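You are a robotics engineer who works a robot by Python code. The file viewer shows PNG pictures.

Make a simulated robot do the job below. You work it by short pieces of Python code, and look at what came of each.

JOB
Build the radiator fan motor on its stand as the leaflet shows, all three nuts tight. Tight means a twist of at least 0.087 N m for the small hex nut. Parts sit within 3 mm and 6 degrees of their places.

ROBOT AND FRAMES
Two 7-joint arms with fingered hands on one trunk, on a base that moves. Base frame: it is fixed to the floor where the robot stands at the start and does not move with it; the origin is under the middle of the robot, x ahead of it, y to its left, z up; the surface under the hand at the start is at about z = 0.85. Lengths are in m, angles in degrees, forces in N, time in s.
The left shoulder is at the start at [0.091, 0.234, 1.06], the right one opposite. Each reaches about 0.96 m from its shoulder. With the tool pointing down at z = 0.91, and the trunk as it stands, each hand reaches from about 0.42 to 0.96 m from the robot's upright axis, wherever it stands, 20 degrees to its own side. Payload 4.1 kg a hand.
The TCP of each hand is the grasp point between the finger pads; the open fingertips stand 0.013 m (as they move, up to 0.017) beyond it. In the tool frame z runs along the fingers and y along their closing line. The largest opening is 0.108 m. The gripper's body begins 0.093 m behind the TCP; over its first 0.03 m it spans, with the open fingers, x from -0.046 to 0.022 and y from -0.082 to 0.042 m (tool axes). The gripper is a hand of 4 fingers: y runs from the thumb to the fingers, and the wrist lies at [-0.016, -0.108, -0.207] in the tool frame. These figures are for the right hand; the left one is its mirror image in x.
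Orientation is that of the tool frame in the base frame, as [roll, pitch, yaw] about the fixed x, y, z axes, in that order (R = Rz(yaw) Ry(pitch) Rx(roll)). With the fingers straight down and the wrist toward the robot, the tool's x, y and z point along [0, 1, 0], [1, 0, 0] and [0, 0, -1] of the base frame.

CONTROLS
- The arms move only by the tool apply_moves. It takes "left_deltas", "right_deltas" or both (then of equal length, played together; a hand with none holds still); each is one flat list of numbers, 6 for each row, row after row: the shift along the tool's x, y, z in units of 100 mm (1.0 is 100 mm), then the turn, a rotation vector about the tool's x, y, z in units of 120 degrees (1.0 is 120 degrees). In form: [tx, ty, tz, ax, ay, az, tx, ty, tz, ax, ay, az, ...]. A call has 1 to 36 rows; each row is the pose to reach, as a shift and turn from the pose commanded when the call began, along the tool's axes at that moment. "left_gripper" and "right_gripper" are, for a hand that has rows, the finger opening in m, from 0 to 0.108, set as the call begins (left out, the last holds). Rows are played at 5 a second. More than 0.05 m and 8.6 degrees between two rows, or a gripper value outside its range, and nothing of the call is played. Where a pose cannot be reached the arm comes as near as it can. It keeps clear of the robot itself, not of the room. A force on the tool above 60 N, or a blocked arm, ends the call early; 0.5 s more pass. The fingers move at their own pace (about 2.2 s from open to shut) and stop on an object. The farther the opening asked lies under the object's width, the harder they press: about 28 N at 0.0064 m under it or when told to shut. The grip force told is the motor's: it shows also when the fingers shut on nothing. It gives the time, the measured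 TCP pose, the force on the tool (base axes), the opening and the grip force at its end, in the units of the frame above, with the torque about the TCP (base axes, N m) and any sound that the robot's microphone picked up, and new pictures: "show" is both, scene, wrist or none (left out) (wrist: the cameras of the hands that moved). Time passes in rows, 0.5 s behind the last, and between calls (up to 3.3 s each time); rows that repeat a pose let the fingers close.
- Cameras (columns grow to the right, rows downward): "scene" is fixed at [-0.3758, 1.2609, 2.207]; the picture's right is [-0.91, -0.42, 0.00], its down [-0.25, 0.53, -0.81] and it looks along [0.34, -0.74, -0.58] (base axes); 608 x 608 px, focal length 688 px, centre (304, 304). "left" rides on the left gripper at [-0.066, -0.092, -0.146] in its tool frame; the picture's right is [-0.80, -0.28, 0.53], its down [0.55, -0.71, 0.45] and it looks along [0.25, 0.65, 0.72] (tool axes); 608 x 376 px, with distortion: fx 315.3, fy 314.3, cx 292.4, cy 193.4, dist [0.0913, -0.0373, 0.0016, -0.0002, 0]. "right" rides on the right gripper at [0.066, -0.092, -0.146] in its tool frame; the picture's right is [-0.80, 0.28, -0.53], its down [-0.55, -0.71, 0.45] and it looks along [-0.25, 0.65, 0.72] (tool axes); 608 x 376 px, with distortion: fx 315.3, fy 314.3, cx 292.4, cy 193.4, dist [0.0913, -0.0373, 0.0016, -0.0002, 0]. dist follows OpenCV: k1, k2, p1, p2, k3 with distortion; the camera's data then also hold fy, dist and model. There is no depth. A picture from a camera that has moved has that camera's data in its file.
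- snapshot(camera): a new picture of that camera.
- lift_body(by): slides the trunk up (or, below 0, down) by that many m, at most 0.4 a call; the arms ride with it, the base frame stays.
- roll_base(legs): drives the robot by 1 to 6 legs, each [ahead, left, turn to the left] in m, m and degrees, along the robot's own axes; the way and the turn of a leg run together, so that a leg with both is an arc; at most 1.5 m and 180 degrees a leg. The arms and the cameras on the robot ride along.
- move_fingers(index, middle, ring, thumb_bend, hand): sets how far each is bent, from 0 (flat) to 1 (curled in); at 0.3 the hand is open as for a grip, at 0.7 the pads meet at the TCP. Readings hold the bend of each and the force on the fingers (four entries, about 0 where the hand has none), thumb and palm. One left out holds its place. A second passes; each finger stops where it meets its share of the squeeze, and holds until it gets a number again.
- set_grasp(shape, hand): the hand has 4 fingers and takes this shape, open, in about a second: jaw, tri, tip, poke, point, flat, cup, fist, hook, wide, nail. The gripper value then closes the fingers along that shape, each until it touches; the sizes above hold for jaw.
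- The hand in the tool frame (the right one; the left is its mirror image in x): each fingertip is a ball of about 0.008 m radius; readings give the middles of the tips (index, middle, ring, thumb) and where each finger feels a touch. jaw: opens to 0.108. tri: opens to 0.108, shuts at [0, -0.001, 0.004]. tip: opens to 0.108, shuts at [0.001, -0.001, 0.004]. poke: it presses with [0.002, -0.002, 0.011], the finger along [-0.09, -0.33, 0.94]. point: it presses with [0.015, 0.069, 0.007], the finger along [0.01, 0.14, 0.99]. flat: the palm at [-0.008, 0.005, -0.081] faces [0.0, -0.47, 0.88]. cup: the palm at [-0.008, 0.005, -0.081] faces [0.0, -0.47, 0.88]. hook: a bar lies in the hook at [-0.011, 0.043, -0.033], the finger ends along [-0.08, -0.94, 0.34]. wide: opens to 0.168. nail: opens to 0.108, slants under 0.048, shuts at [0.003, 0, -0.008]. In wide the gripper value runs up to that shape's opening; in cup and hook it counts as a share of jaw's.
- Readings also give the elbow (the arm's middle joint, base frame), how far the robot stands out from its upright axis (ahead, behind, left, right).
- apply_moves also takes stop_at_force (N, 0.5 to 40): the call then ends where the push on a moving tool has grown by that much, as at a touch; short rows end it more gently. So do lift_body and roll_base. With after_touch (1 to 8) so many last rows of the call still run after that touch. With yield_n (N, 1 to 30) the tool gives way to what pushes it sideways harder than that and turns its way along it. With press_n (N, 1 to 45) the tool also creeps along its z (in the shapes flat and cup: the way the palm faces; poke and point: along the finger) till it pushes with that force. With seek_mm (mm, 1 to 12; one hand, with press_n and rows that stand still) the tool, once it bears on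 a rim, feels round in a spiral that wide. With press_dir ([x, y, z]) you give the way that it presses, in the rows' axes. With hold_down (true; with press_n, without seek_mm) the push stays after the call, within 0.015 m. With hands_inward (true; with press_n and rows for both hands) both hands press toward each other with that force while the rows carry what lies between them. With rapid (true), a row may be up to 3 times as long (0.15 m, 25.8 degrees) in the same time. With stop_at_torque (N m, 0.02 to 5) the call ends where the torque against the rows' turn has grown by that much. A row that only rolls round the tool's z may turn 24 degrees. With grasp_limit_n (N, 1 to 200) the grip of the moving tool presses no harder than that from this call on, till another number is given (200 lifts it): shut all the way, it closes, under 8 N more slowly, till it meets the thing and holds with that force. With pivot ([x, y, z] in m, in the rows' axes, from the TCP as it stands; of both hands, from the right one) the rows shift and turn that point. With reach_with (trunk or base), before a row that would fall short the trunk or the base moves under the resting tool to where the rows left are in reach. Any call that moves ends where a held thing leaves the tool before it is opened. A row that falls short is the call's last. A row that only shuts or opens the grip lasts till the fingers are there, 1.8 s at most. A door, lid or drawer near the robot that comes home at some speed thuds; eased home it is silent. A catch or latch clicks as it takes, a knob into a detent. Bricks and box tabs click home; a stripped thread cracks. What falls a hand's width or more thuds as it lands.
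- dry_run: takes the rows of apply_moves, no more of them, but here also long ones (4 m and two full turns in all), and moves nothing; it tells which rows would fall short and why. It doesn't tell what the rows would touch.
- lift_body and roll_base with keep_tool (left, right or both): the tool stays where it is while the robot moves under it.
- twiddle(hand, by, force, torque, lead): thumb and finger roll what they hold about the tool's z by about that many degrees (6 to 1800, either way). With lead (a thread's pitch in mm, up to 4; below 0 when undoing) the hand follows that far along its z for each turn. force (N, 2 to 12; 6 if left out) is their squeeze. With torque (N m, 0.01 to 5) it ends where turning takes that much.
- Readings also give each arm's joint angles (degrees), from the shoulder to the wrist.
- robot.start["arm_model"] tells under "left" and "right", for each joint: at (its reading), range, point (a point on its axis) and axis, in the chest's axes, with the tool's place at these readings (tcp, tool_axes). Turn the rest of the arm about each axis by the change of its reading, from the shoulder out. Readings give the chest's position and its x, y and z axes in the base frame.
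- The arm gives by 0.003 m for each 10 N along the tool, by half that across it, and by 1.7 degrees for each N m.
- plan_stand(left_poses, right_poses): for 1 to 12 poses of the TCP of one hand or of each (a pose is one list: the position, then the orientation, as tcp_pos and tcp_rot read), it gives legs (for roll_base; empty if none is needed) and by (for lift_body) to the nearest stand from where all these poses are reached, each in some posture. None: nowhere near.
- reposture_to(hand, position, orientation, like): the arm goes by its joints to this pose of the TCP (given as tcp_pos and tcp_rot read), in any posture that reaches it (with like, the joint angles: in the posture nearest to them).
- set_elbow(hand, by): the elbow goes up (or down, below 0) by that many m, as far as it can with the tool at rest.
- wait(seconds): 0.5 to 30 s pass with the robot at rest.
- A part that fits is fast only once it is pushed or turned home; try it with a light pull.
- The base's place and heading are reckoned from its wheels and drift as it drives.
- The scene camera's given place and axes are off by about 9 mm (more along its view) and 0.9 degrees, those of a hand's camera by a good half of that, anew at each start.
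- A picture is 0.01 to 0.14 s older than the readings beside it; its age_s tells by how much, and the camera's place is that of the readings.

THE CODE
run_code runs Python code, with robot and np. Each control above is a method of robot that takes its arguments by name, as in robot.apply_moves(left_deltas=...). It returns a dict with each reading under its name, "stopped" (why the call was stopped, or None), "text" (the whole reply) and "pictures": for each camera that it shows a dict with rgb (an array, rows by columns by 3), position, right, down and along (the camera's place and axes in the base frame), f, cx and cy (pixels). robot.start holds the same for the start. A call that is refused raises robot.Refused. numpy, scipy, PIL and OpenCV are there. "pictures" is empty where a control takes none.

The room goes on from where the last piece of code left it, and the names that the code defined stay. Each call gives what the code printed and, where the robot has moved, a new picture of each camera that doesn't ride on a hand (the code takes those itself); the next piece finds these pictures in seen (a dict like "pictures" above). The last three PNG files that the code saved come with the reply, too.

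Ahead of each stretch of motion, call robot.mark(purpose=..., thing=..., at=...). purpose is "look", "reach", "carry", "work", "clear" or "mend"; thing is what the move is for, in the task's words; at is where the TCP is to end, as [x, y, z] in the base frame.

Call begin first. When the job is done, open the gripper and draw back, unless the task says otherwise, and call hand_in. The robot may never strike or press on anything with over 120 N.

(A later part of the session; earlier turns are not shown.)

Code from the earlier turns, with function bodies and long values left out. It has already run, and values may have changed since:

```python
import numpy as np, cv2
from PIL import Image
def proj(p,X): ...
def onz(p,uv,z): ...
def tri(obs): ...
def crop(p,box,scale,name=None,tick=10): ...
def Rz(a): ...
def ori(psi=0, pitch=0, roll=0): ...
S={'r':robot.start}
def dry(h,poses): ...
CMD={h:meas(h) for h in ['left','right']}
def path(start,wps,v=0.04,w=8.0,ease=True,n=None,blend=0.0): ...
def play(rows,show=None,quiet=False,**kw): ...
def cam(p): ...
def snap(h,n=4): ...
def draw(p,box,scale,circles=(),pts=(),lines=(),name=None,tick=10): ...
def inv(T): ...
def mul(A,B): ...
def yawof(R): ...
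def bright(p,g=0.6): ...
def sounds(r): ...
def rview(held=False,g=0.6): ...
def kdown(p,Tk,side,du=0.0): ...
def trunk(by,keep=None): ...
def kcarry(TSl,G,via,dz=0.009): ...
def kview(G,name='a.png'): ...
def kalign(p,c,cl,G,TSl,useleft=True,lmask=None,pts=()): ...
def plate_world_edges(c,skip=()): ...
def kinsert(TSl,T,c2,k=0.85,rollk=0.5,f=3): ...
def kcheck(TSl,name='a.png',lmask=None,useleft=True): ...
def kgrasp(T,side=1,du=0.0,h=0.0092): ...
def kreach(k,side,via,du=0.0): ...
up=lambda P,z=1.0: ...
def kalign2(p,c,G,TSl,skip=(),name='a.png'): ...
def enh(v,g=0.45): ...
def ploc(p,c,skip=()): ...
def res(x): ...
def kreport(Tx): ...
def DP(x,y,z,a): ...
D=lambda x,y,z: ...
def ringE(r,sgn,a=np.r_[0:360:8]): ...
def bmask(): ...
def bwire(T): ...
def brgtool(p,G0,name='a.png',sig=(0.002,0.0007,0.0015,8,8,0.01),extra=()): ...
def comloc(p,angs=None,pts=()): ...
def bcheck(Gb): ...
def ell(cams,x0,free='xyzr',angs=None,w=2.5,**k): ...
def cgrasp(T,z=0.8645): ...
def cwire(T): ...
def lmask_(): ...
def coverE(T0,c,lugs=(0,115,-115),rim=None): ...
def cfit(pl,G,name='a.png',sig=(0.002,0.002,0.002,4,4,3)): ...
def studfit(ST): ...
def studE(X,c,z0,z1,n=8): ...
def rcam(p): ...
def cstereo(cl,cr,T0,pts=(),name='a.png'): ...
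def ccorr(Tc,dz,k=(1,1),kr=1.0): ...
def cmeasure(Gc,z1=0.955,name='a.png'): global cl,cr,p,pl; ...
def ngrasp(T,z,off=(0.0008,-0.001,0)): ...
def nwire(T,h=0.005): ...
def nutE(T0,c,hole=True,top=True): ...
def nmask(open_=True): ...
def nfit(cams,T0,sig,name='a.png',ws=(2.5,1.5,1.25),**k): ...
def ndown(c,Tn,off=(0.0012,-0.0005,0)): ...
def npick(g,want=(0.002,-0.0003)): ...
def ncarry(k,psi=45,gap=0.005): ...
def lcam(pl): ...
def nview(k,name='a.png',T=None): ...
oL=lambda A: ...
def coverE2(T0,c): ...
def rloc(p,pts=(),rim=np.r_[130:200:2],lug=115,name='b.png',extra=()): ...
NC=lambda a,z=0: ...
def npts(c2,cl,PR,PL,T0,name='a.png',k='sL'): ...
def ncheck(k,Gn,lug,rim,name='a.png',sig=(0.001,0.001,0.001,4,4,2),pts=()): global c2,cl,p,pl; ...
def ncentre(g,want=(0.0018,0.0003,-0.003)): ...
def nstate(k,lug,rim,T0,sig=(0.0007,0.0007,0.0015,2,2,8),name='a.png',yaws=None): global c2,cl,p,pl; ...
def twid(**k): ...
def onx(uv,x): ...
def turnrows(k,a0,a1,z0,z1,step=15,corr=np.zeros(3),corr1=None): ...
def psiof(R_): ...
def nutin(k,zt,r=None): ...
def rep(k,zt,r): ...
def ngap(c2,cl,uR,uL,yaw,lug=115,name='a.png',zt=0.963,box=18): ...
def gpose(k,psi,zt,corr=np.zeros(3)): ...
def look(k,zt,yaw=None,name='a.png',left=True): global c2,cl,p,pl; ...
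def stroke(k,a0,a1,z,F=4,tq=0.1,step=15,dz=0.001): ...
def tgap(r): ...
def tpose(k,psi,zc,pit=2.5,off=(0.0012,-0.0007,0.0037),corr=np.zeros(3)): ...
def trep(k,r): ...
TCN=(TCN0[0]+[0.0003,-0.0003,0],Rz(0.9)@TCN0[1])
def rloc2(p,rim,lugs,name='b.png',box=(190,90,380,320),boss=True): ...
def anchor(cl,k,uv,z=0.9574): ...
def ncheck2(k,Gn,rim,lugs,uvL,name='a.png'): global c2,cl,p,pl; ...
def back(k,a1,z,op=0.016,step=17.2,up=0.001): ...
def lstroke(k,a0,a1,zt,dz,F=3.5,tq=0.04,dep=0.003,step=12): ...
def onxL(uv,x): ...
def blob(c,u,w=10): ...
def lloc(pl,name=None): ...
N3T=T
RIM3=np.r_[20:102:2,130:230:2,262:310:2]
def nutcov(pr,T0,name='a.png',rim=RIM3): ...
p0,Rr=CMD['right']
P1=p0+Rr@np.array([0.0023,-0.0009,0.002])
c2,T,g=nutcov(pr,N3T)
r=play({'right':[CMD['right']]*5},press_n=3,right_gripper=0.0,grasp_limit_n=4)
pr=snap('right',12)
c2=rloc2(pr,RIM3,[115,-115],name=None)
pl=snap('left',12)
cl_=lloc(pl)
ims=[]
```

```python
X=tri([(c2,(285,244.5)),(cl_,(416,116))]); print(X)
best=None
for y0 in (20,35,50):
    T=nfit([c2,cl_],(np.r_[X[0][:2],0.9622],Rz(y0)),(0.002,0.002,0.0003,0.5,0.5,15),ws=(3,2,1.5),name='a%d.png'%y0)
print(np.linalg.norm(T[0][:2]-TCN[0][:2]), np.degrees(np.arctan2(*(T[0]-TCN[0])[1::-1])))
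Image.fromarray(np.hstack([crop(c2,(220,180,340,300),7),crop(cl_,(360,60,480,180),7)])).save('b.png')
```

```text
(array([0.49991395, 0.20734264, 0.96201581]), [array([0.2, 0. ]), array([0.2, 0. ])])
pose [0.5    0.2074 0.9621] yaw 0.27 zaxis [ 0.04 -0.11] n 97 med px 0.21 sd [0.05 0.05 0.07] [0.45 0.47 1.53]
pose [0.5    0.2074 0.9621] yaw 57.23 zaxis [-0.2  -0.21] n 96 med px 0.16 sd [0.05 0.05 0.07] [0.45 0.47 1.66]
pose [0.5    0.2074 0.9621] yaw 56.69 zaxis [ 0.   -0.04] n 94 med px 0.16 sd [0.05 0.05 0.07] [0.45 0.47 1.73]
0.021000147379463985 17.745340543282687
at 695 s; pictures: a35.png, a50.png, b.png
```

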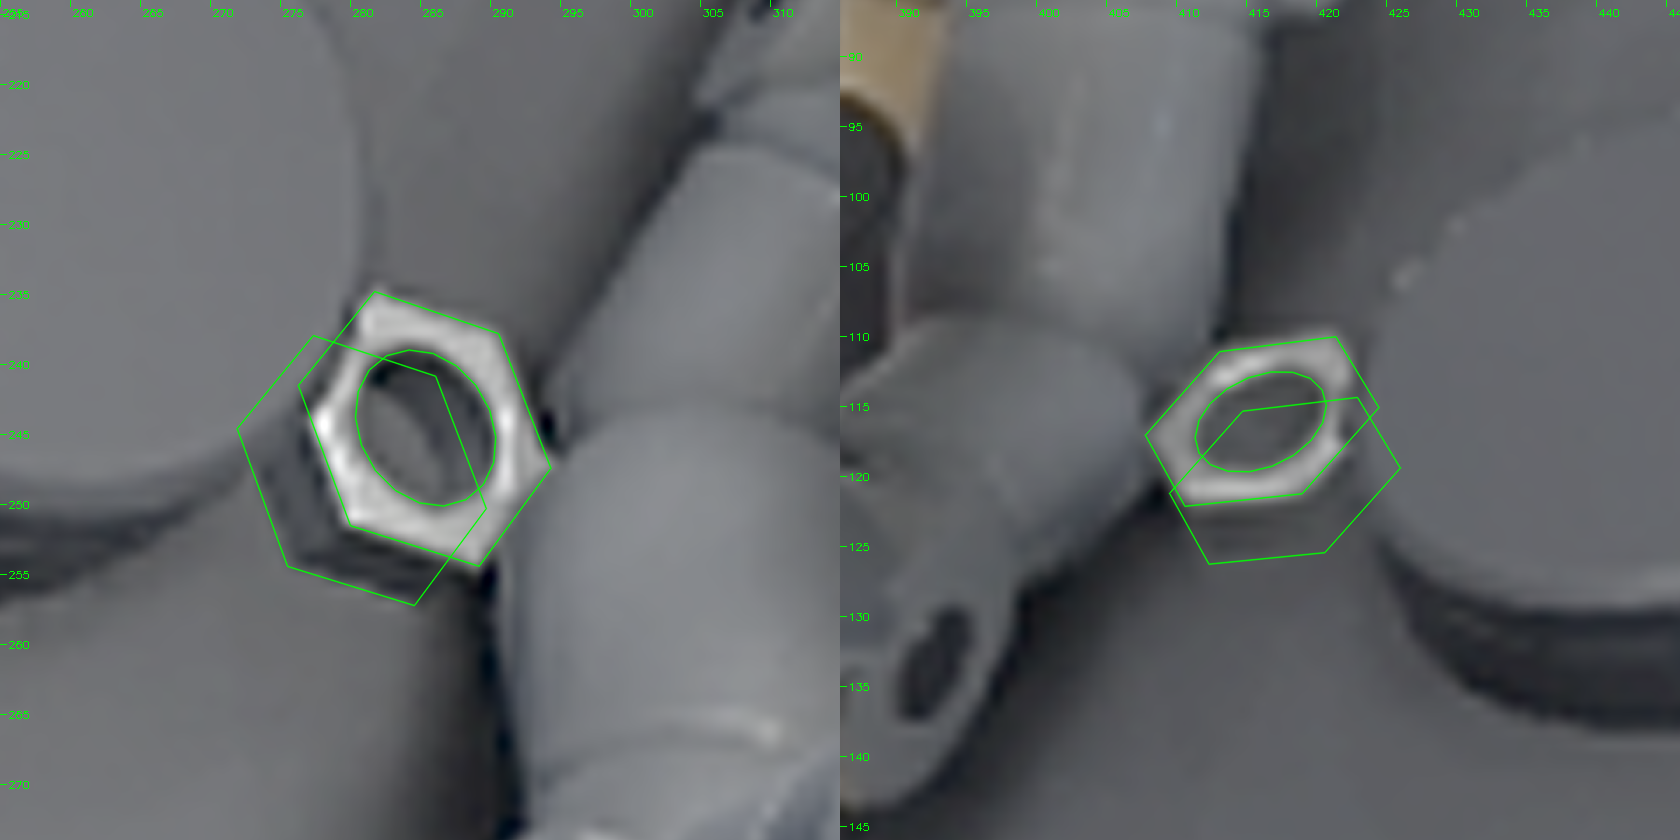

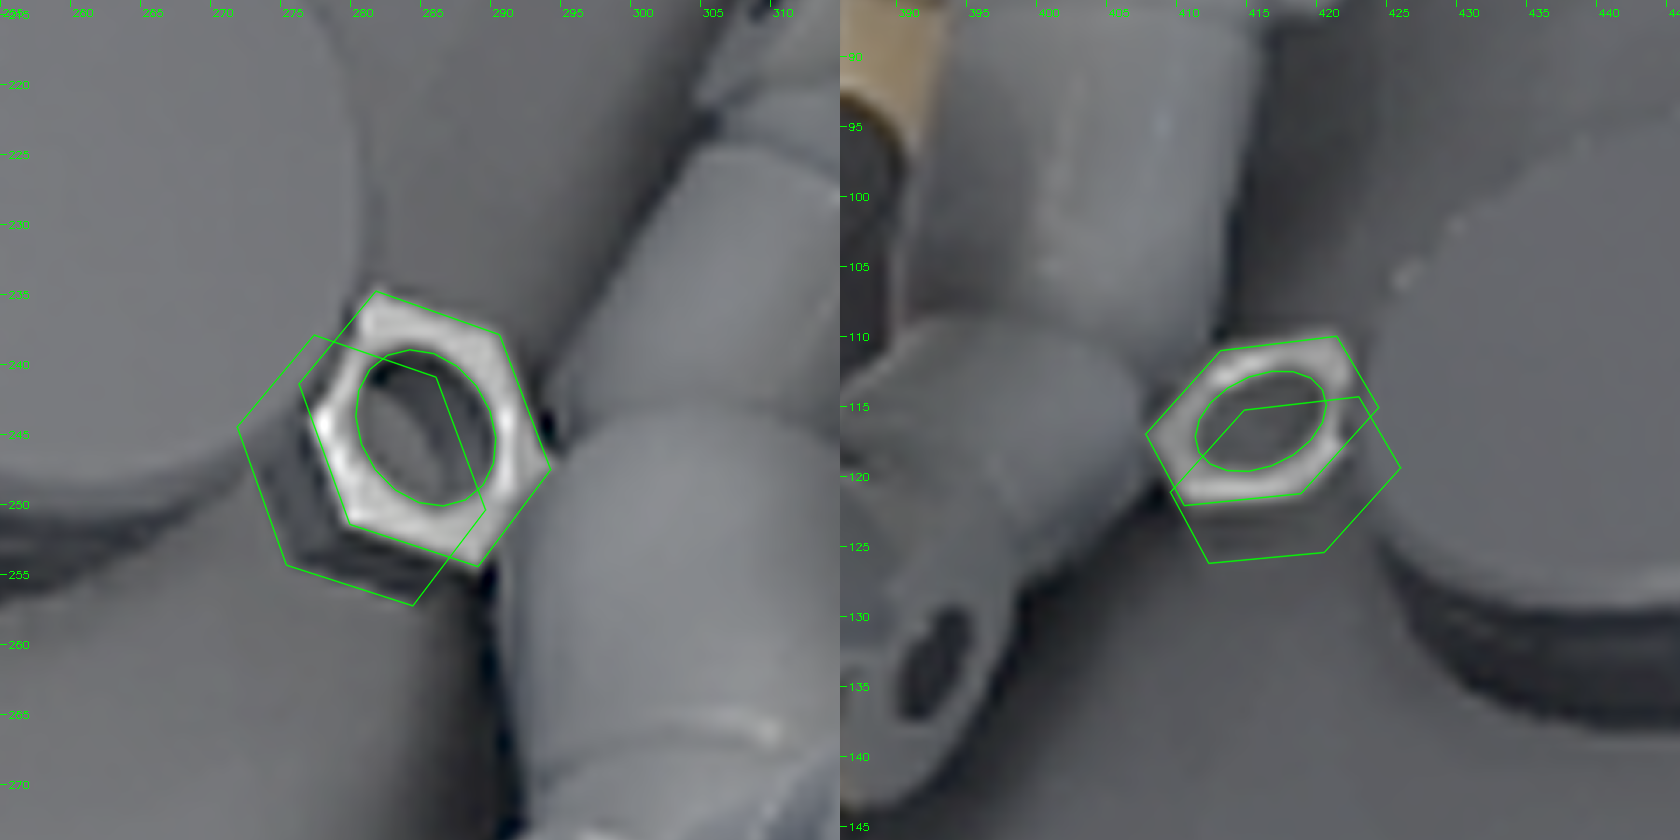

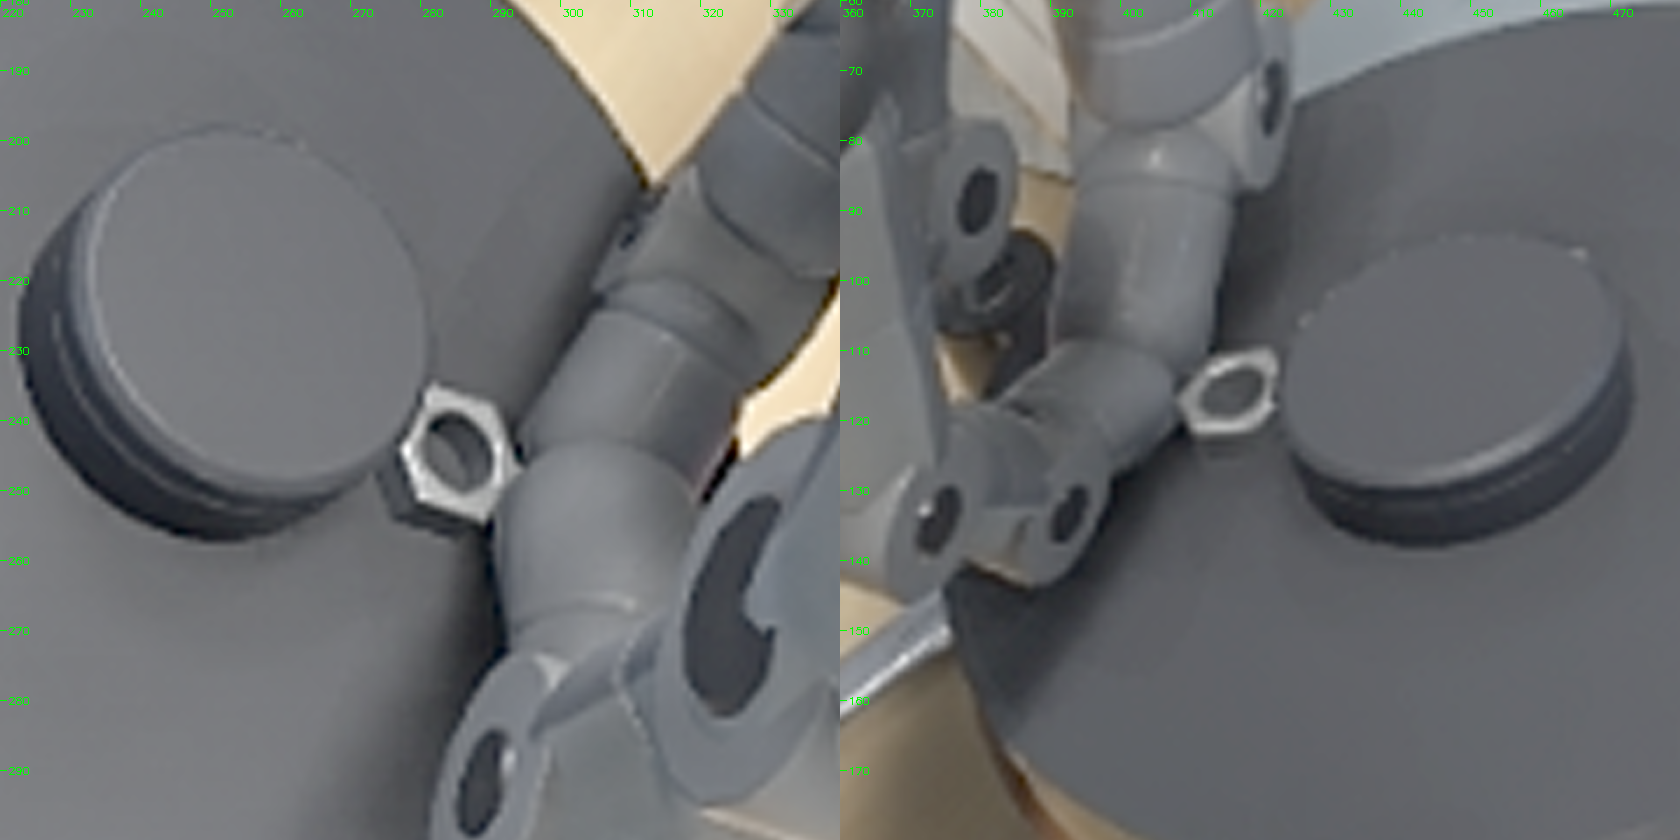

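```python
N3T=T; psi=110.5; R_=ori(psi); G=np.array([0.0012,0.0003,0]); Nc=np.r_[N3T[0][:2],0.9574]
vis_cmd=c2['T'][0]-CMD['right'][0]; print(vis_cmd)
Ph=Nc-R_@G+[0,0,0.004]-np.array([0.0,0.0016,0])
p0,Rr=CMD['right']
ps=[(p0+[0,0,0.0015],Rr),(p0+[0,0,0.003],Rr),(p0+[0,0,0.0035],Rr)]+path((p0+[0,0,0.0035],Rr),[(Ph,R_)],0.006,4,True)
print(len(ps),dry('right',ps)[:60])
robot.mark(purpose='mend',thing='third hex nut (slid out of the pinch)',at=[float(v) for v in Nc-R_@G])
r=play({'right':ps},right_gripper=0.02); sounds(r)
pr=snap('right',12); c2,T,g=nutcov(pr,N3T)
```

```text
[ 1.79323000e-04  1.57865617e-03 -8.08767903e-06]
7 every row is in reach
right fingertips at the last pose, as 
t=696.9 stopped=None
 right p=[0.501, 0.2063, 0.9628] rpy=[-180.0, 0.0, -159.5] psi=110.5 F=[0.3, 0.6, -0.3] T=[-0.01, 0.0, -0.01] open=0.0191 gf=0.2 elbow=[0.4125, -0.2066, 1.1534] q=[105.5, 11.5, -69.3, 71.1, 120.1, -63.2, -31.9]
  right joints allow a turn about the tool's z of: [80.0, -30.0]
  meas-cmd right [-0.2  0.3  1.4] [-0. -0.  0.]
localize d [-0.1  1.9 -1.9] [-0.3  -0.07 -0.3 ] res []
pose [0.5001 0.2074 0.9621] yaw 57.04 zaxis [-0.03 -0.1 ] n 49 med px 0.15 sd [0.06 0.1  0.1 ] [0.29 0.3  2.31]
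nut top in tool [ 1.51 -0.37 -0.74] yaw rel 6.913411670883406 tcp vis [0.5013 0.2082 0.9613]
at 697 s; pictures: scene, b.png, a.png
```

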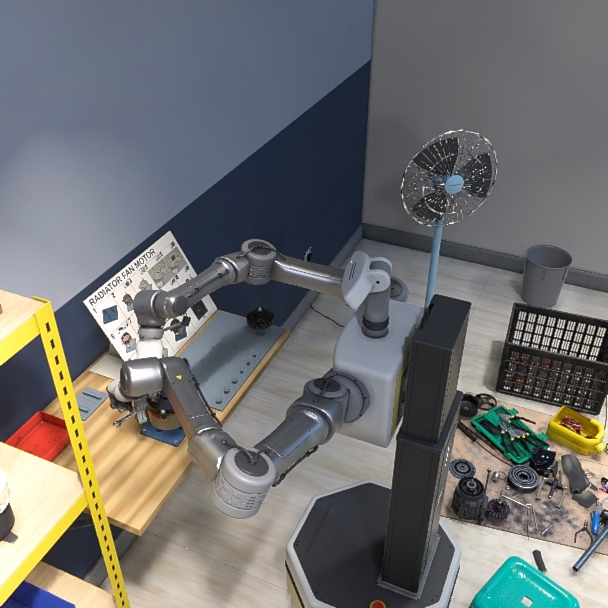

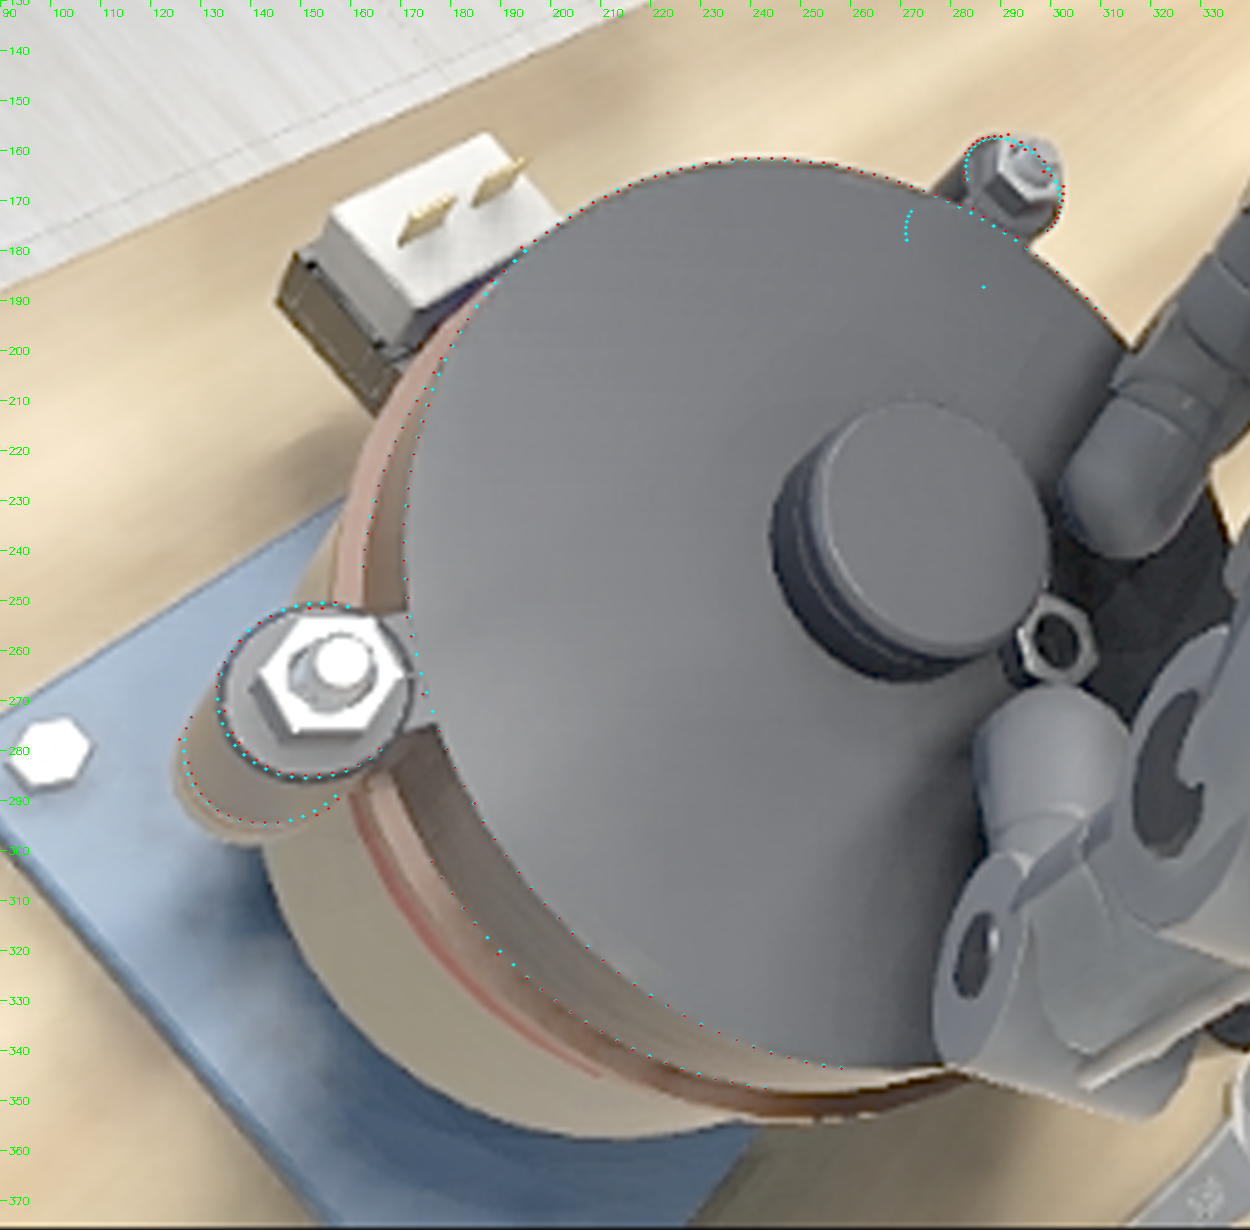

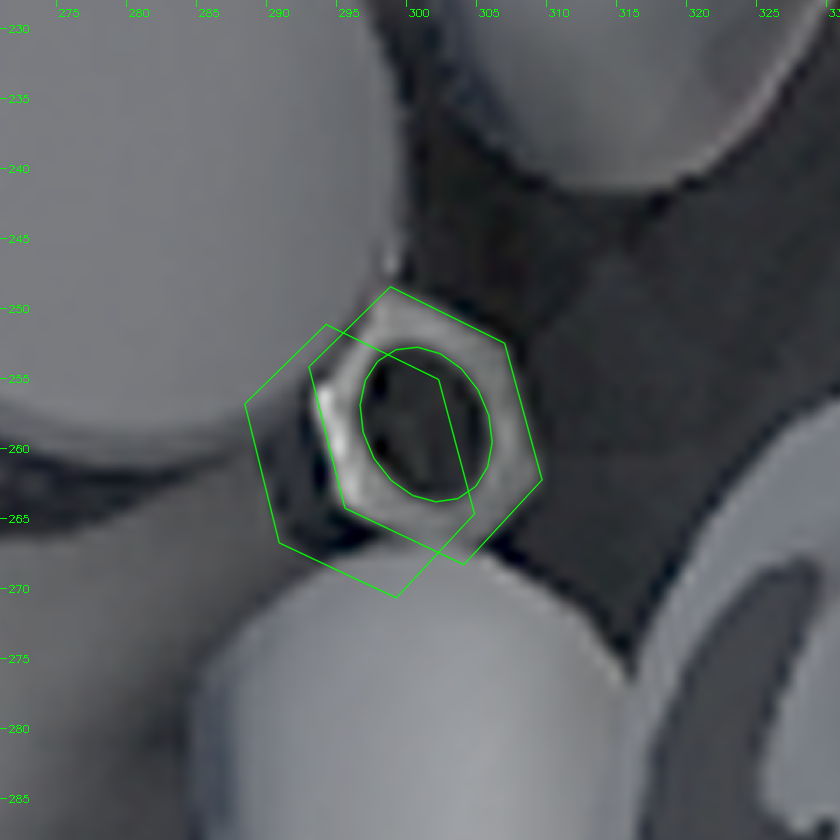

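```python
p0,Rr=CMD['right']; P1=p0+Rr@np.array([0.0007,-0.0004,0.001])
r=play({'right':[(P1,Rr)]*4},press_n=3); sounds(r); print(r['right_finger forces'],r['right_fingertips'])
pr=snap('right',12); c2,T,g=nutcov(pr,N3T)
```

```text
CMD reset to measured
t=698.1 stopped=None
 right p=[0.4998, 0.2073, 0.958] rpy=[-180.0, 0.1, -159.7] psi=110.3 F=[0.2, 0.4, 2.1] T=[-0.03, 0.02, 0.01] open=0.0203 gf=0.0 elbow=[0.4126, -0.206, 1.1502] q=[105.0, 11.7, -69.6, 71.9, 119.8, -62.6, -31.6]
  left_mean force: [-0.09, -0.33, 0.16]
  right_mean force: [0.09, 0.37, 2.07]
  right joints allow a turn about the tool's z of: [80.0, -30.0]
  meas-cmd right [0. 0. 0.] [0. 0. 0.]
[0.1, 0.0, 0.1, 0.0, 0.0, 0.1] [[0.0019, 0.0186, -0.0078], [-0.0088, -0.0043, -0.0507], [-0.0265, -0.0081, -0.06], [-0.0002, -0.0191, -0.0084]]
localize d [ 0.1  1.3 -1. ] [-0.27 -0.   -0.27] res []
pose [0.5001 0.2074 0.9621] yaw 56.39 zaxis [-0.01 -0.12] n 47 med px 0.14 sd [0.06 0.1  0.1 ] [0.29 0.3  2.23]
nut top in tool [ 0.2  -0.09 -4.29] yaw rel 6.39134283765938 tcp vis [0.5002 0.2075 0.9578]
at 698 s; pictures: scene, b.png, a.png
```

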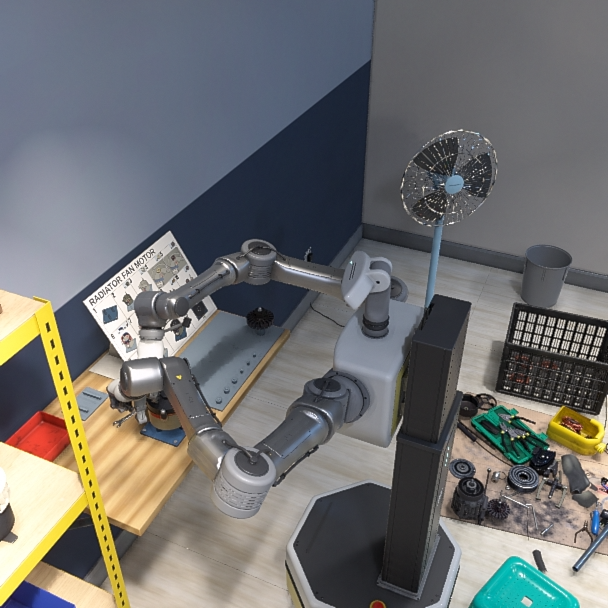

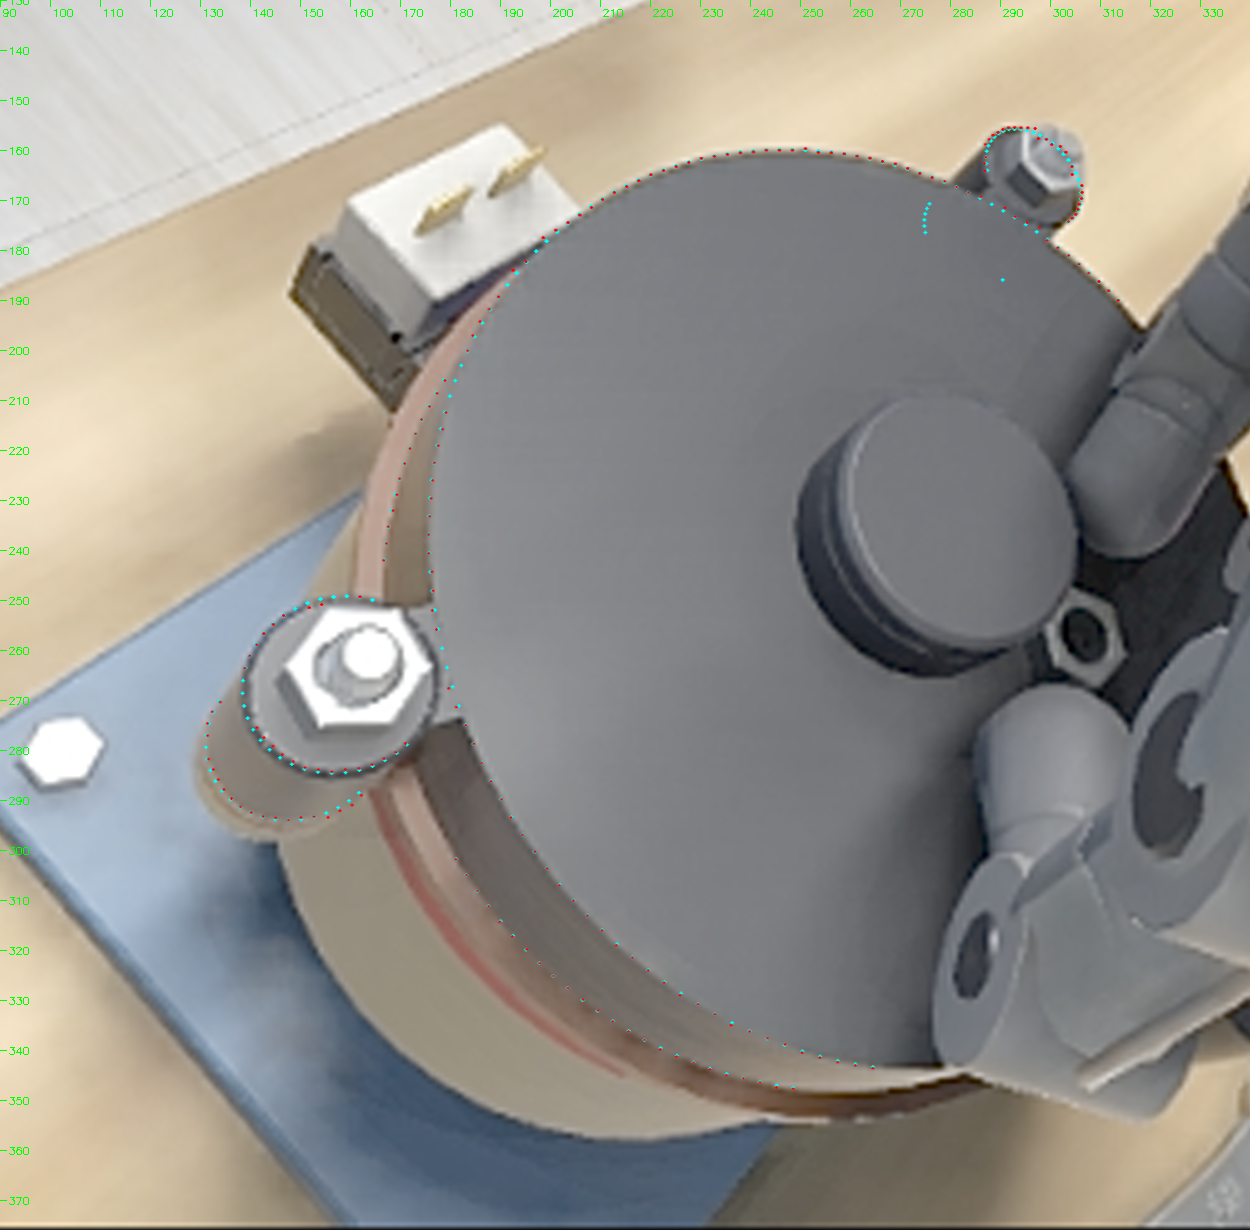

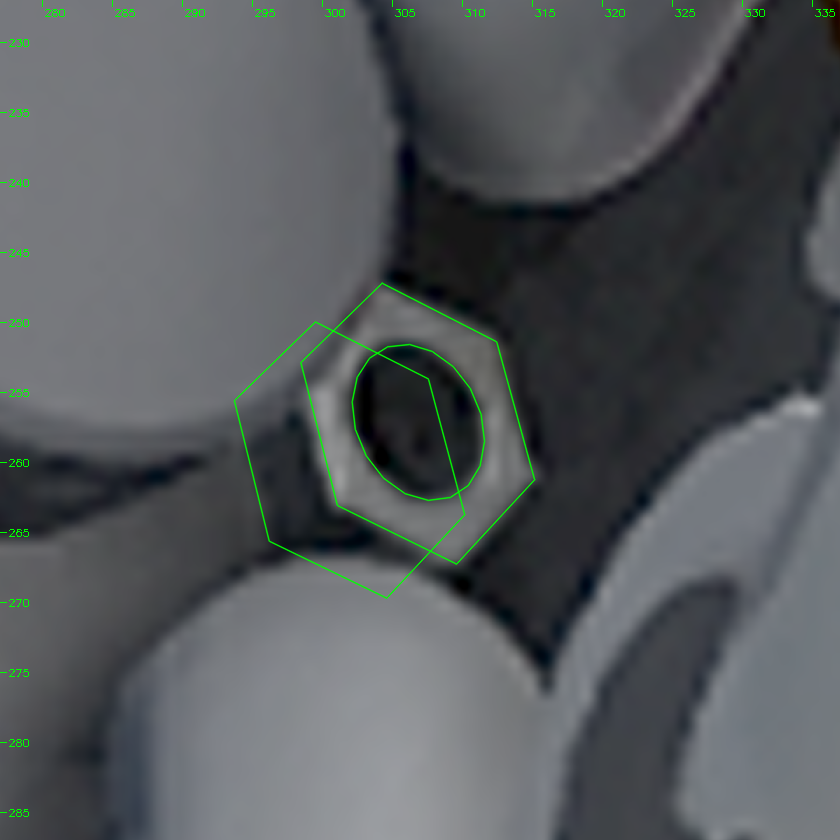

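```python
p0,Rr=CMD['right']; P1=p0+Rr@np.array([-0.0006,0,0])
r=play({'right':[(P1,Rr)]*5},press_n=3,right_gripper=0.0,grasp_limit_n=4.5); sounds(r); print(r['right_finger forces'],r['right_fingertips'],tgap(r))
pr=snap('right',12); c2=rloc2(pr,RIM3,[115,-115],name=None); pl=snap('left',12); cl_=lloc(pl)
ims=[]
for q in (c2,cl_):
    u=proj(q,T[0])[0].round().astype(int); ims.append(draw(q,(u[0]-20,u[1]-20,u[0]+20,u[1]+20),20,lines=nwire(T),tick=5))
Image.fromarray(np.hstack(ims)).save('a.png'); print((mul(inv(c2['T']),T)[0]*1000).round(2))
```

```text
CMD reset to measured
t=699.6 stopped=None
 right p=[0.5016, 0.2054, 0.9601] rpy=[-179.8, 0.0, -159.7] psi=110.3 F=[9.4, 0.7, 14.4] T=[0.46, -0.5, -0.18] open=0.0 gf=4.8 elbow=[0.4123, -0.2075, 1.1511] q=[105.2, 11.6, -69.4, 71.4, 119.8, -63.1, -31.8]
  left_mean force: [0.15, -0.12, -0.11]
  right_mean force: [3.07, 1.15, 3.3]
  right_touch: [[0.003, 0.0037, -0.0042], None, None, None]
  right joints allow a turn about the tool's z of: [80.0, -30.0]
  meas-cmd right [0. 0. 0.] [0. 0. 0.]
[1.5, 0.0, 0.0, 0.0, 0.0, 0.0] [[0.004, 0.0052, -0.0092], [-0.0086, -0.0034, -0.0562], [-0.0268, -0.0081, -0.0646], [0.0025, -0.0058, -0.0104]] 11.0
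localize d [ 1.6  0.8 -0.8] [-0.2  -0.05 -0.45] res []
localize d [ 1.  -0.4 -1.1] [-0.21 -0.3   0.17] res [[3.9, -0.5]]
[ 2.68  1.62 -2.28]
at 700 s; pictures: scene, a.png
```

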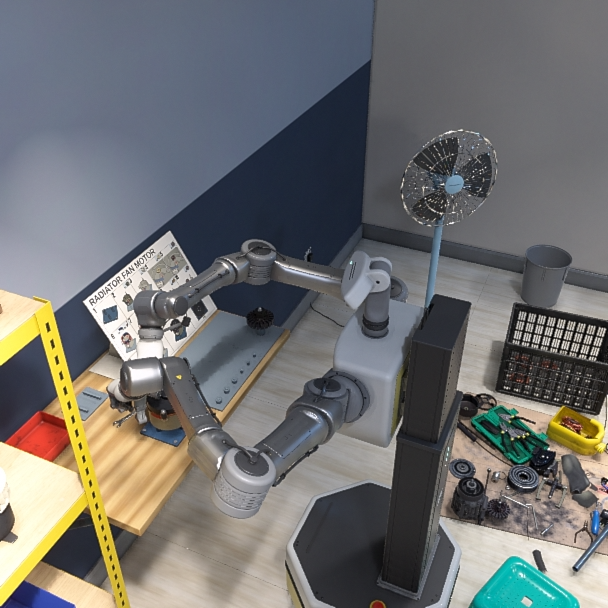

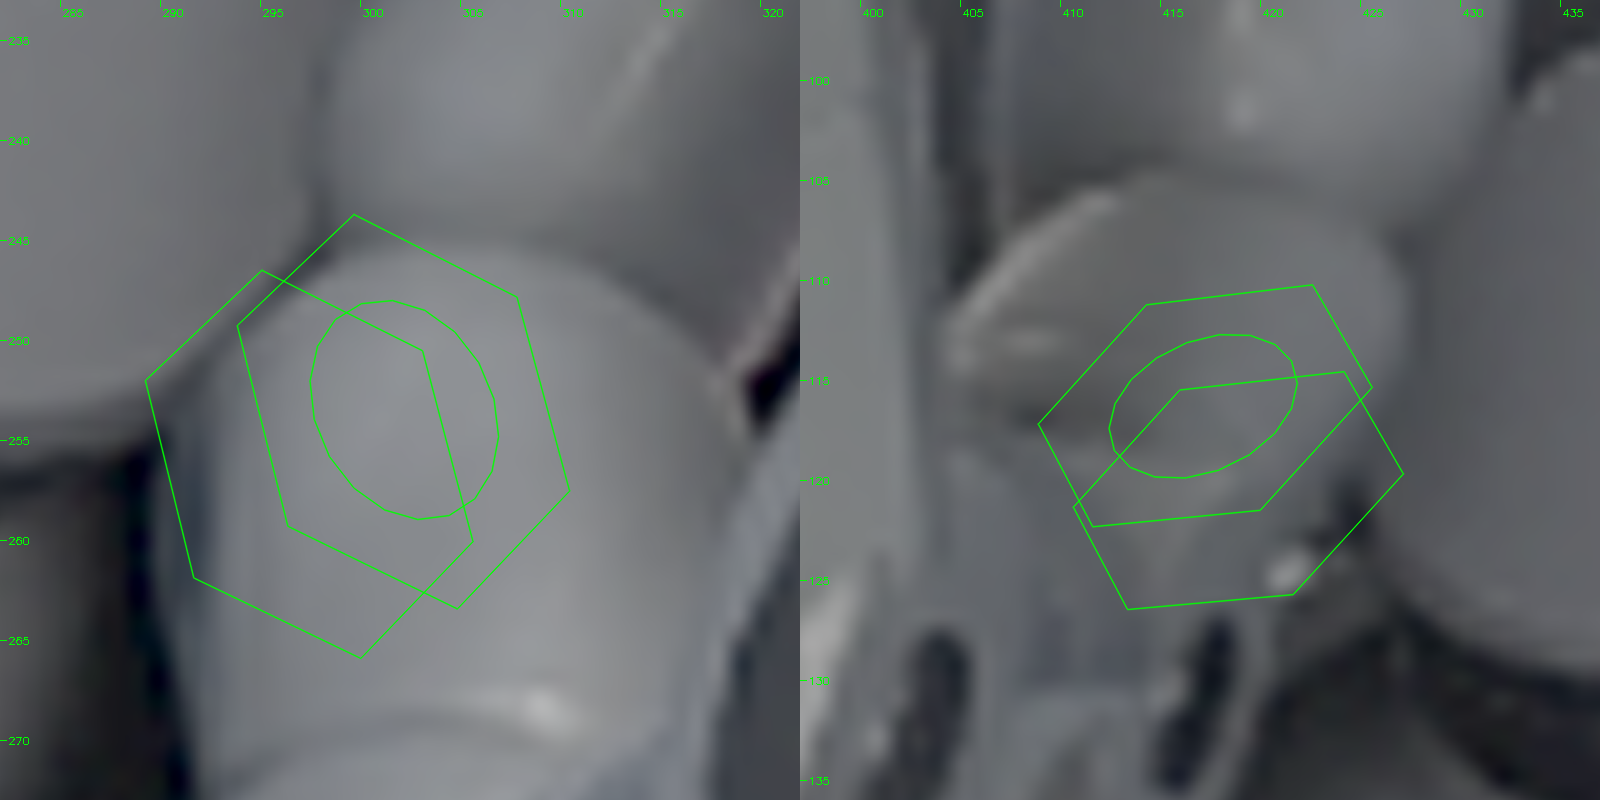

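```python
Image.fromarray(np.hstack([crop(cam(bright(pr,0.45)),(250,190,350,290),9),crop(cam(bright(pl,0.45)),(375,75,475,175),9)])).save('b.png'); print(r['text'])
```

```text
time_s: 699.6
left_tcp_pos: [0.4752, 0.3352, 1.0112]
left_tcp_rot: [-179.9, 0.4, 66.7]
left_force: [0.4, -1.0, -0.3]
left_mean force: [0.15, -0.12, -0.11]
left_wrist_torque: [-0.01, 0.01, 0.03]
left_opening: 0.0192
left_gripper_force: 0.1
left_shape: nail
left_bend: [0.71, 0.93, 0.95, 0.28]
left_finger forces: [0.1, 0.0, 0.0, 0.0, 0.0, 0.0]
left_fingertips: [[-0.0019, 0.018, -0.008], [0.0103, -0.004, -0.051], [0.0267, -0.0076, -0.0603], [0.0006, -0.0178, -0.0083]]
left_joint angles: [91.4, 109.8, -75.1, 128.5, 103.1, -56.6, 18.8]
left_elbow: [0.0636, 0.5254, 1.1838]
right_tcp_pos: [0.5016, 0.2054, 0.9601]
right_tcp_rot: [-179.8, 0.0, -159.7]
right_force: [9.4, 0.7, 14.4]
right_mean force: [3.07, 1.15, 3.3]
right_wrist_torque: [0.46, -0.5, -0.18]
right_opening: 0.0
right_gripper_force: 4.8
right_shape: nail
right_bend: [0.74, 0.96, 0.98, 0.3]
right_finger forces: [1.5, 0.0, 0.0, 0.0, 0.0, 0.0]
right_fingertips: [[0.004, 0.0052, -0.0092], [-0.0086, -0.0034, -0.0562], [-0.0268, -0.0081, -0.0646], [0.0025, -0.0058, -0.0104]]
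right_touch: [[0.003, 0.0037, -0.0042], -, -, -]
right_joint angles: [105.2, 11.6, -69.4, 71.4, 119.8, -63.1, -31.8]
right_elbow: [0.4123, -0.2075, 1.1511]
right joints allow a turn about the tool's z of: [80.0, -30.0]
trunk travel left (down, up): [-0.549, 0.391]
robot x, y, heading: [-0.0405, -0.0697, -0.0]
stands out: [0.645, 0.289, 0.682, 0.309]
chest position: [-0.0366, -0.0695, 1.0415]
chest axes: [[1.0, -0.0009, -0.004], [0.0009, 1.0, -0.0026], [0.004, 0.0026, 1.0]]
at 700 s; pictures: b.png
```

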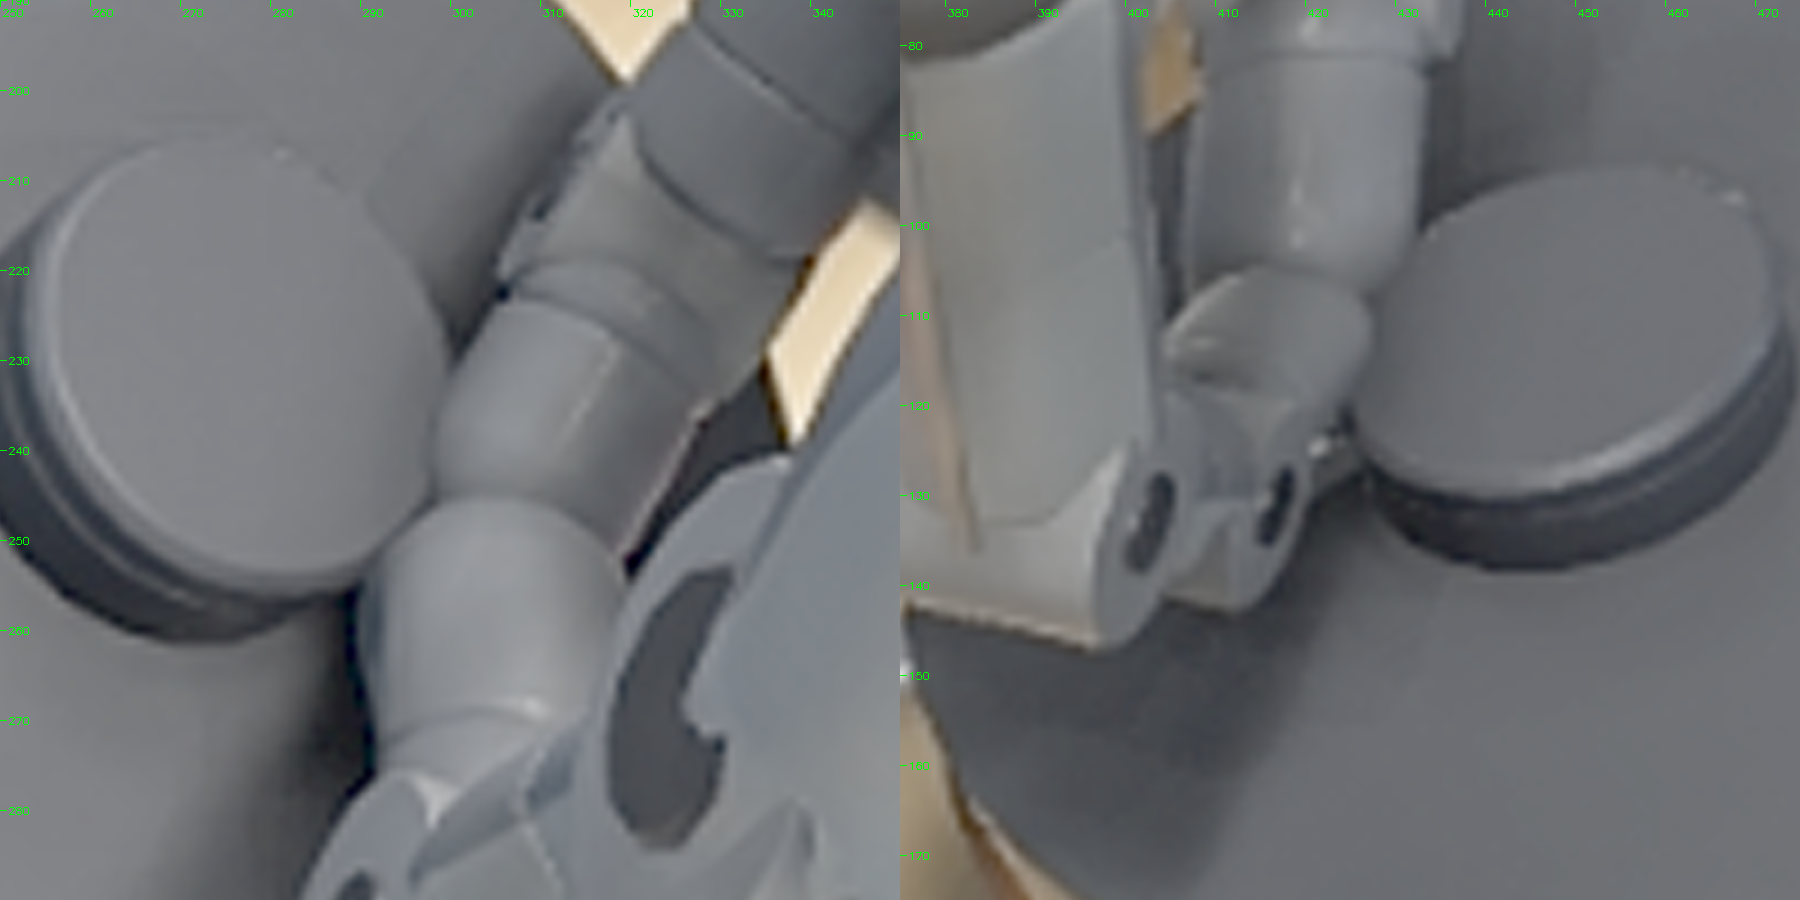

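```python
p0,Rr=CMD['right']
ps=[(p0+[0.0008,0.0003,0.003],Rr),(p0+[0.002,0.0007,0.007],Rr),(p0+[0.003,0.001,0.010],Rr)]
r=play({'right':ps}); sounds(r); print(r['right_finger forces'],r['right_fingertips'],tgap(r))
pr=snap('right',12); pl=snap('left',12)
Image.fromarray(np.hstack([crop(cam(bright(pr,0.45)),(240,200,340,300),9),crop(cam(bright(pl,0.45)),(375,75,475,175),9)])).save('b.png')
```

```text
t=701.4 stopped=None
 right p=[0.5046, 0.2068, 0.9695] rpy=[-179.7, 0.1, -159.6] psi=110.4 F=[-1.1, 1.0, 0.3] T=[0.01, -0.05, -0.01] open=0.0 gf=4.3 elbow=[0.4128, -0.2022, 1.1547] q=[105.7, 11.0, -68.5, 69.5, 120.2, -64.5, -32.5]
  right joints allow a turn about the tool's z of: [80.0, -30.0]
  meas-cmd right [ 0.   0.4 -0.6] [-0.06 -0.13  0.1 ]
[0.0, 0.0, 0.0, 0.1, 0.1, 0.0] [[0.0031, 0.0053, -0.0078], [-0.0085, -0.0036, -0.0608], [-0.0273, -0.0068, -0.068], [0.0029, -0.0044, -0.0089]] 9.700000000000001
at 701 s; pictures: scene, b.png
```

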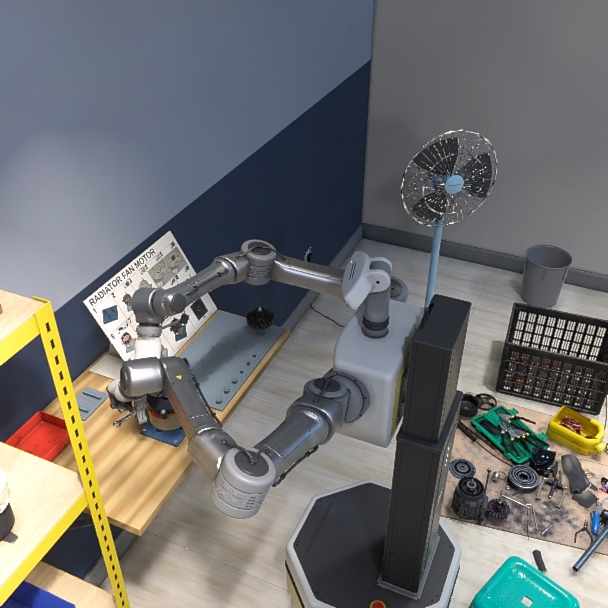

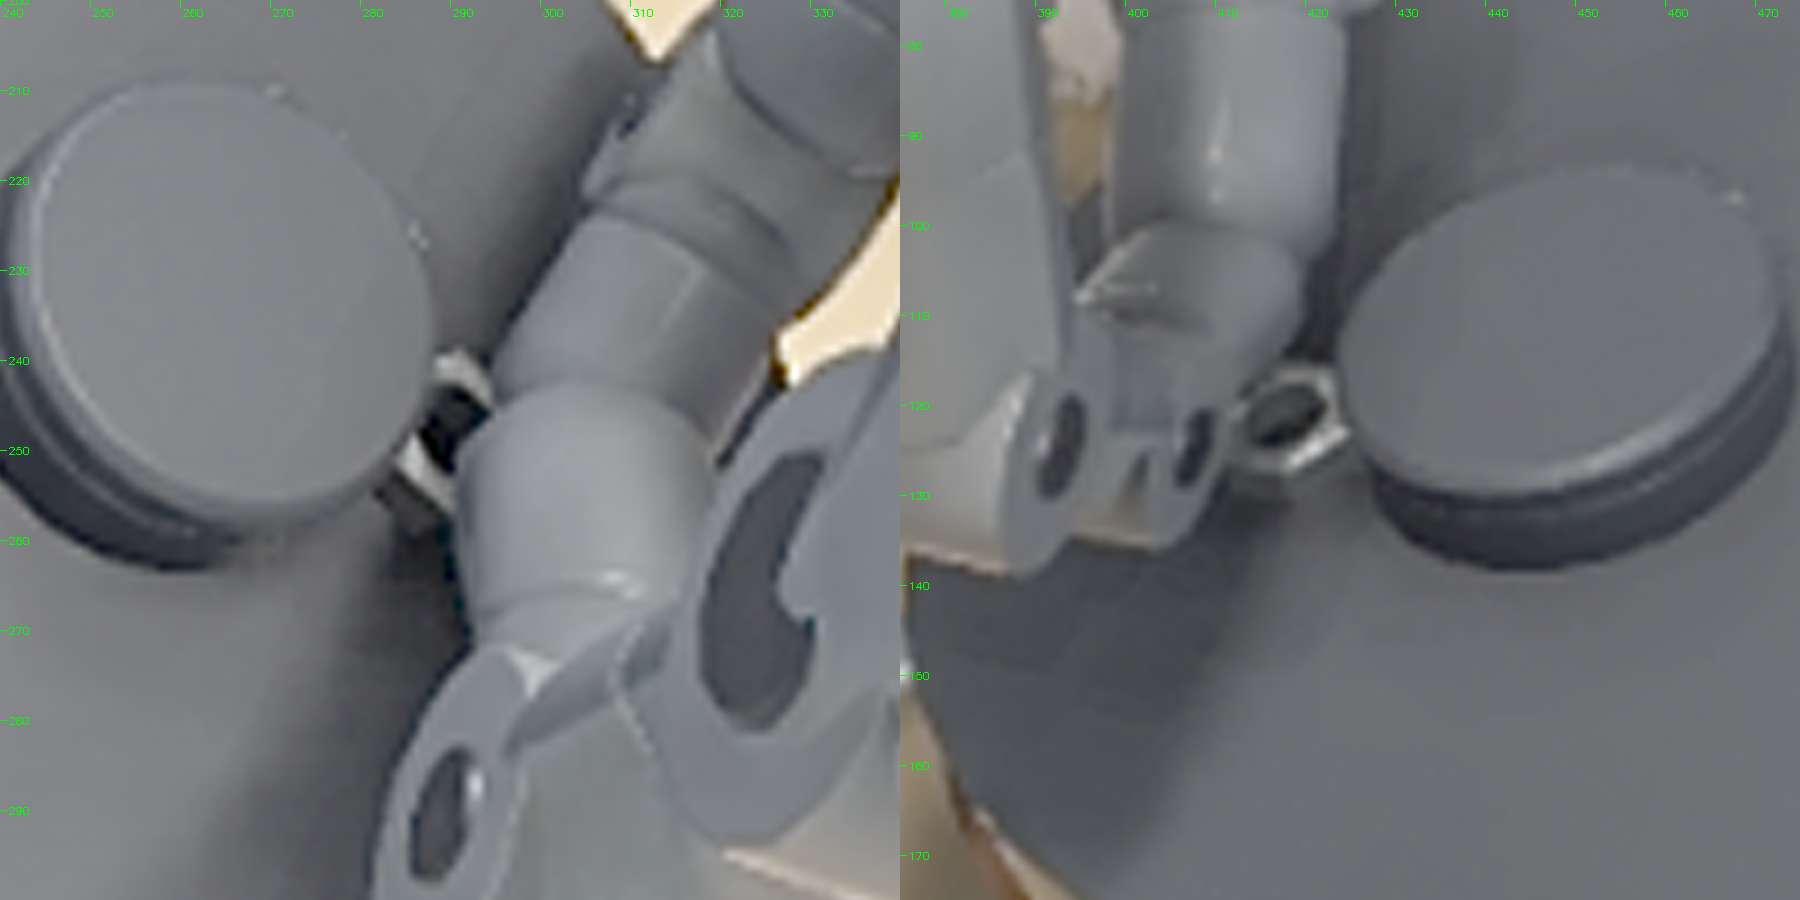

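```python
c2=rloc2(pr,RIM3,[115,-115],name=None); cl_=lloc(pl)
X=tri([(c2,(290,248.5)),(cl_,(417.8,121.2))]); print(X, onz(cl_,(417.8,121.2),0.9622))
T=nfit([cl_],(np.r_[X[0][:2],0.9622],Rz(0)),(0.002,0.002,0.0002,0.5,0.5,25),ws=(3,2,1.5),name=None)
ims=[]
for q in (c2,cl_):
    u=proj(q,T[0])[0].round().astype(int); ims.append(draw(q,(u[0]-20,u[1]-20,u[0]+20,u[1]+20),20,lines=nwire(T),circles=[(TCN[0][0],TCN[0][1],0.967,0.0145)],tick=5))
Image.fromarray(np.hstack(ims)).save('a.png')
print(np.linalg.norm(T[0][:2]-TCN[0][:2]), np.degrees(np.arctan2(*(T[0]-TCN[0])[1::-1])))
```

```text
localize d [ 1.4  1.4 -1.6] [-0.18 -0.03 -0.44] res []
localize d [ 1.  -0.5 -1.1] [-0.17 -0.34  0.17] res [[3.7, -0.5]]
(array([0.49714783, 0.21069405, 0.96174628]), [array([-0.1, -0. ]), array([-0.1, -0. ])]) [[0.49677222 0.21093485 0.9622    ]]
pose [0.4968 0.2111 0.9622] yaw 20.45 zaxis [0.02 0.03] n 47 med px 0.26 sd [0.16 0.13 0.2 ] [0.48 0.48 2.79]
0.019606445041864467 30.979906410137627
at 701 s; pictures: a.png
```

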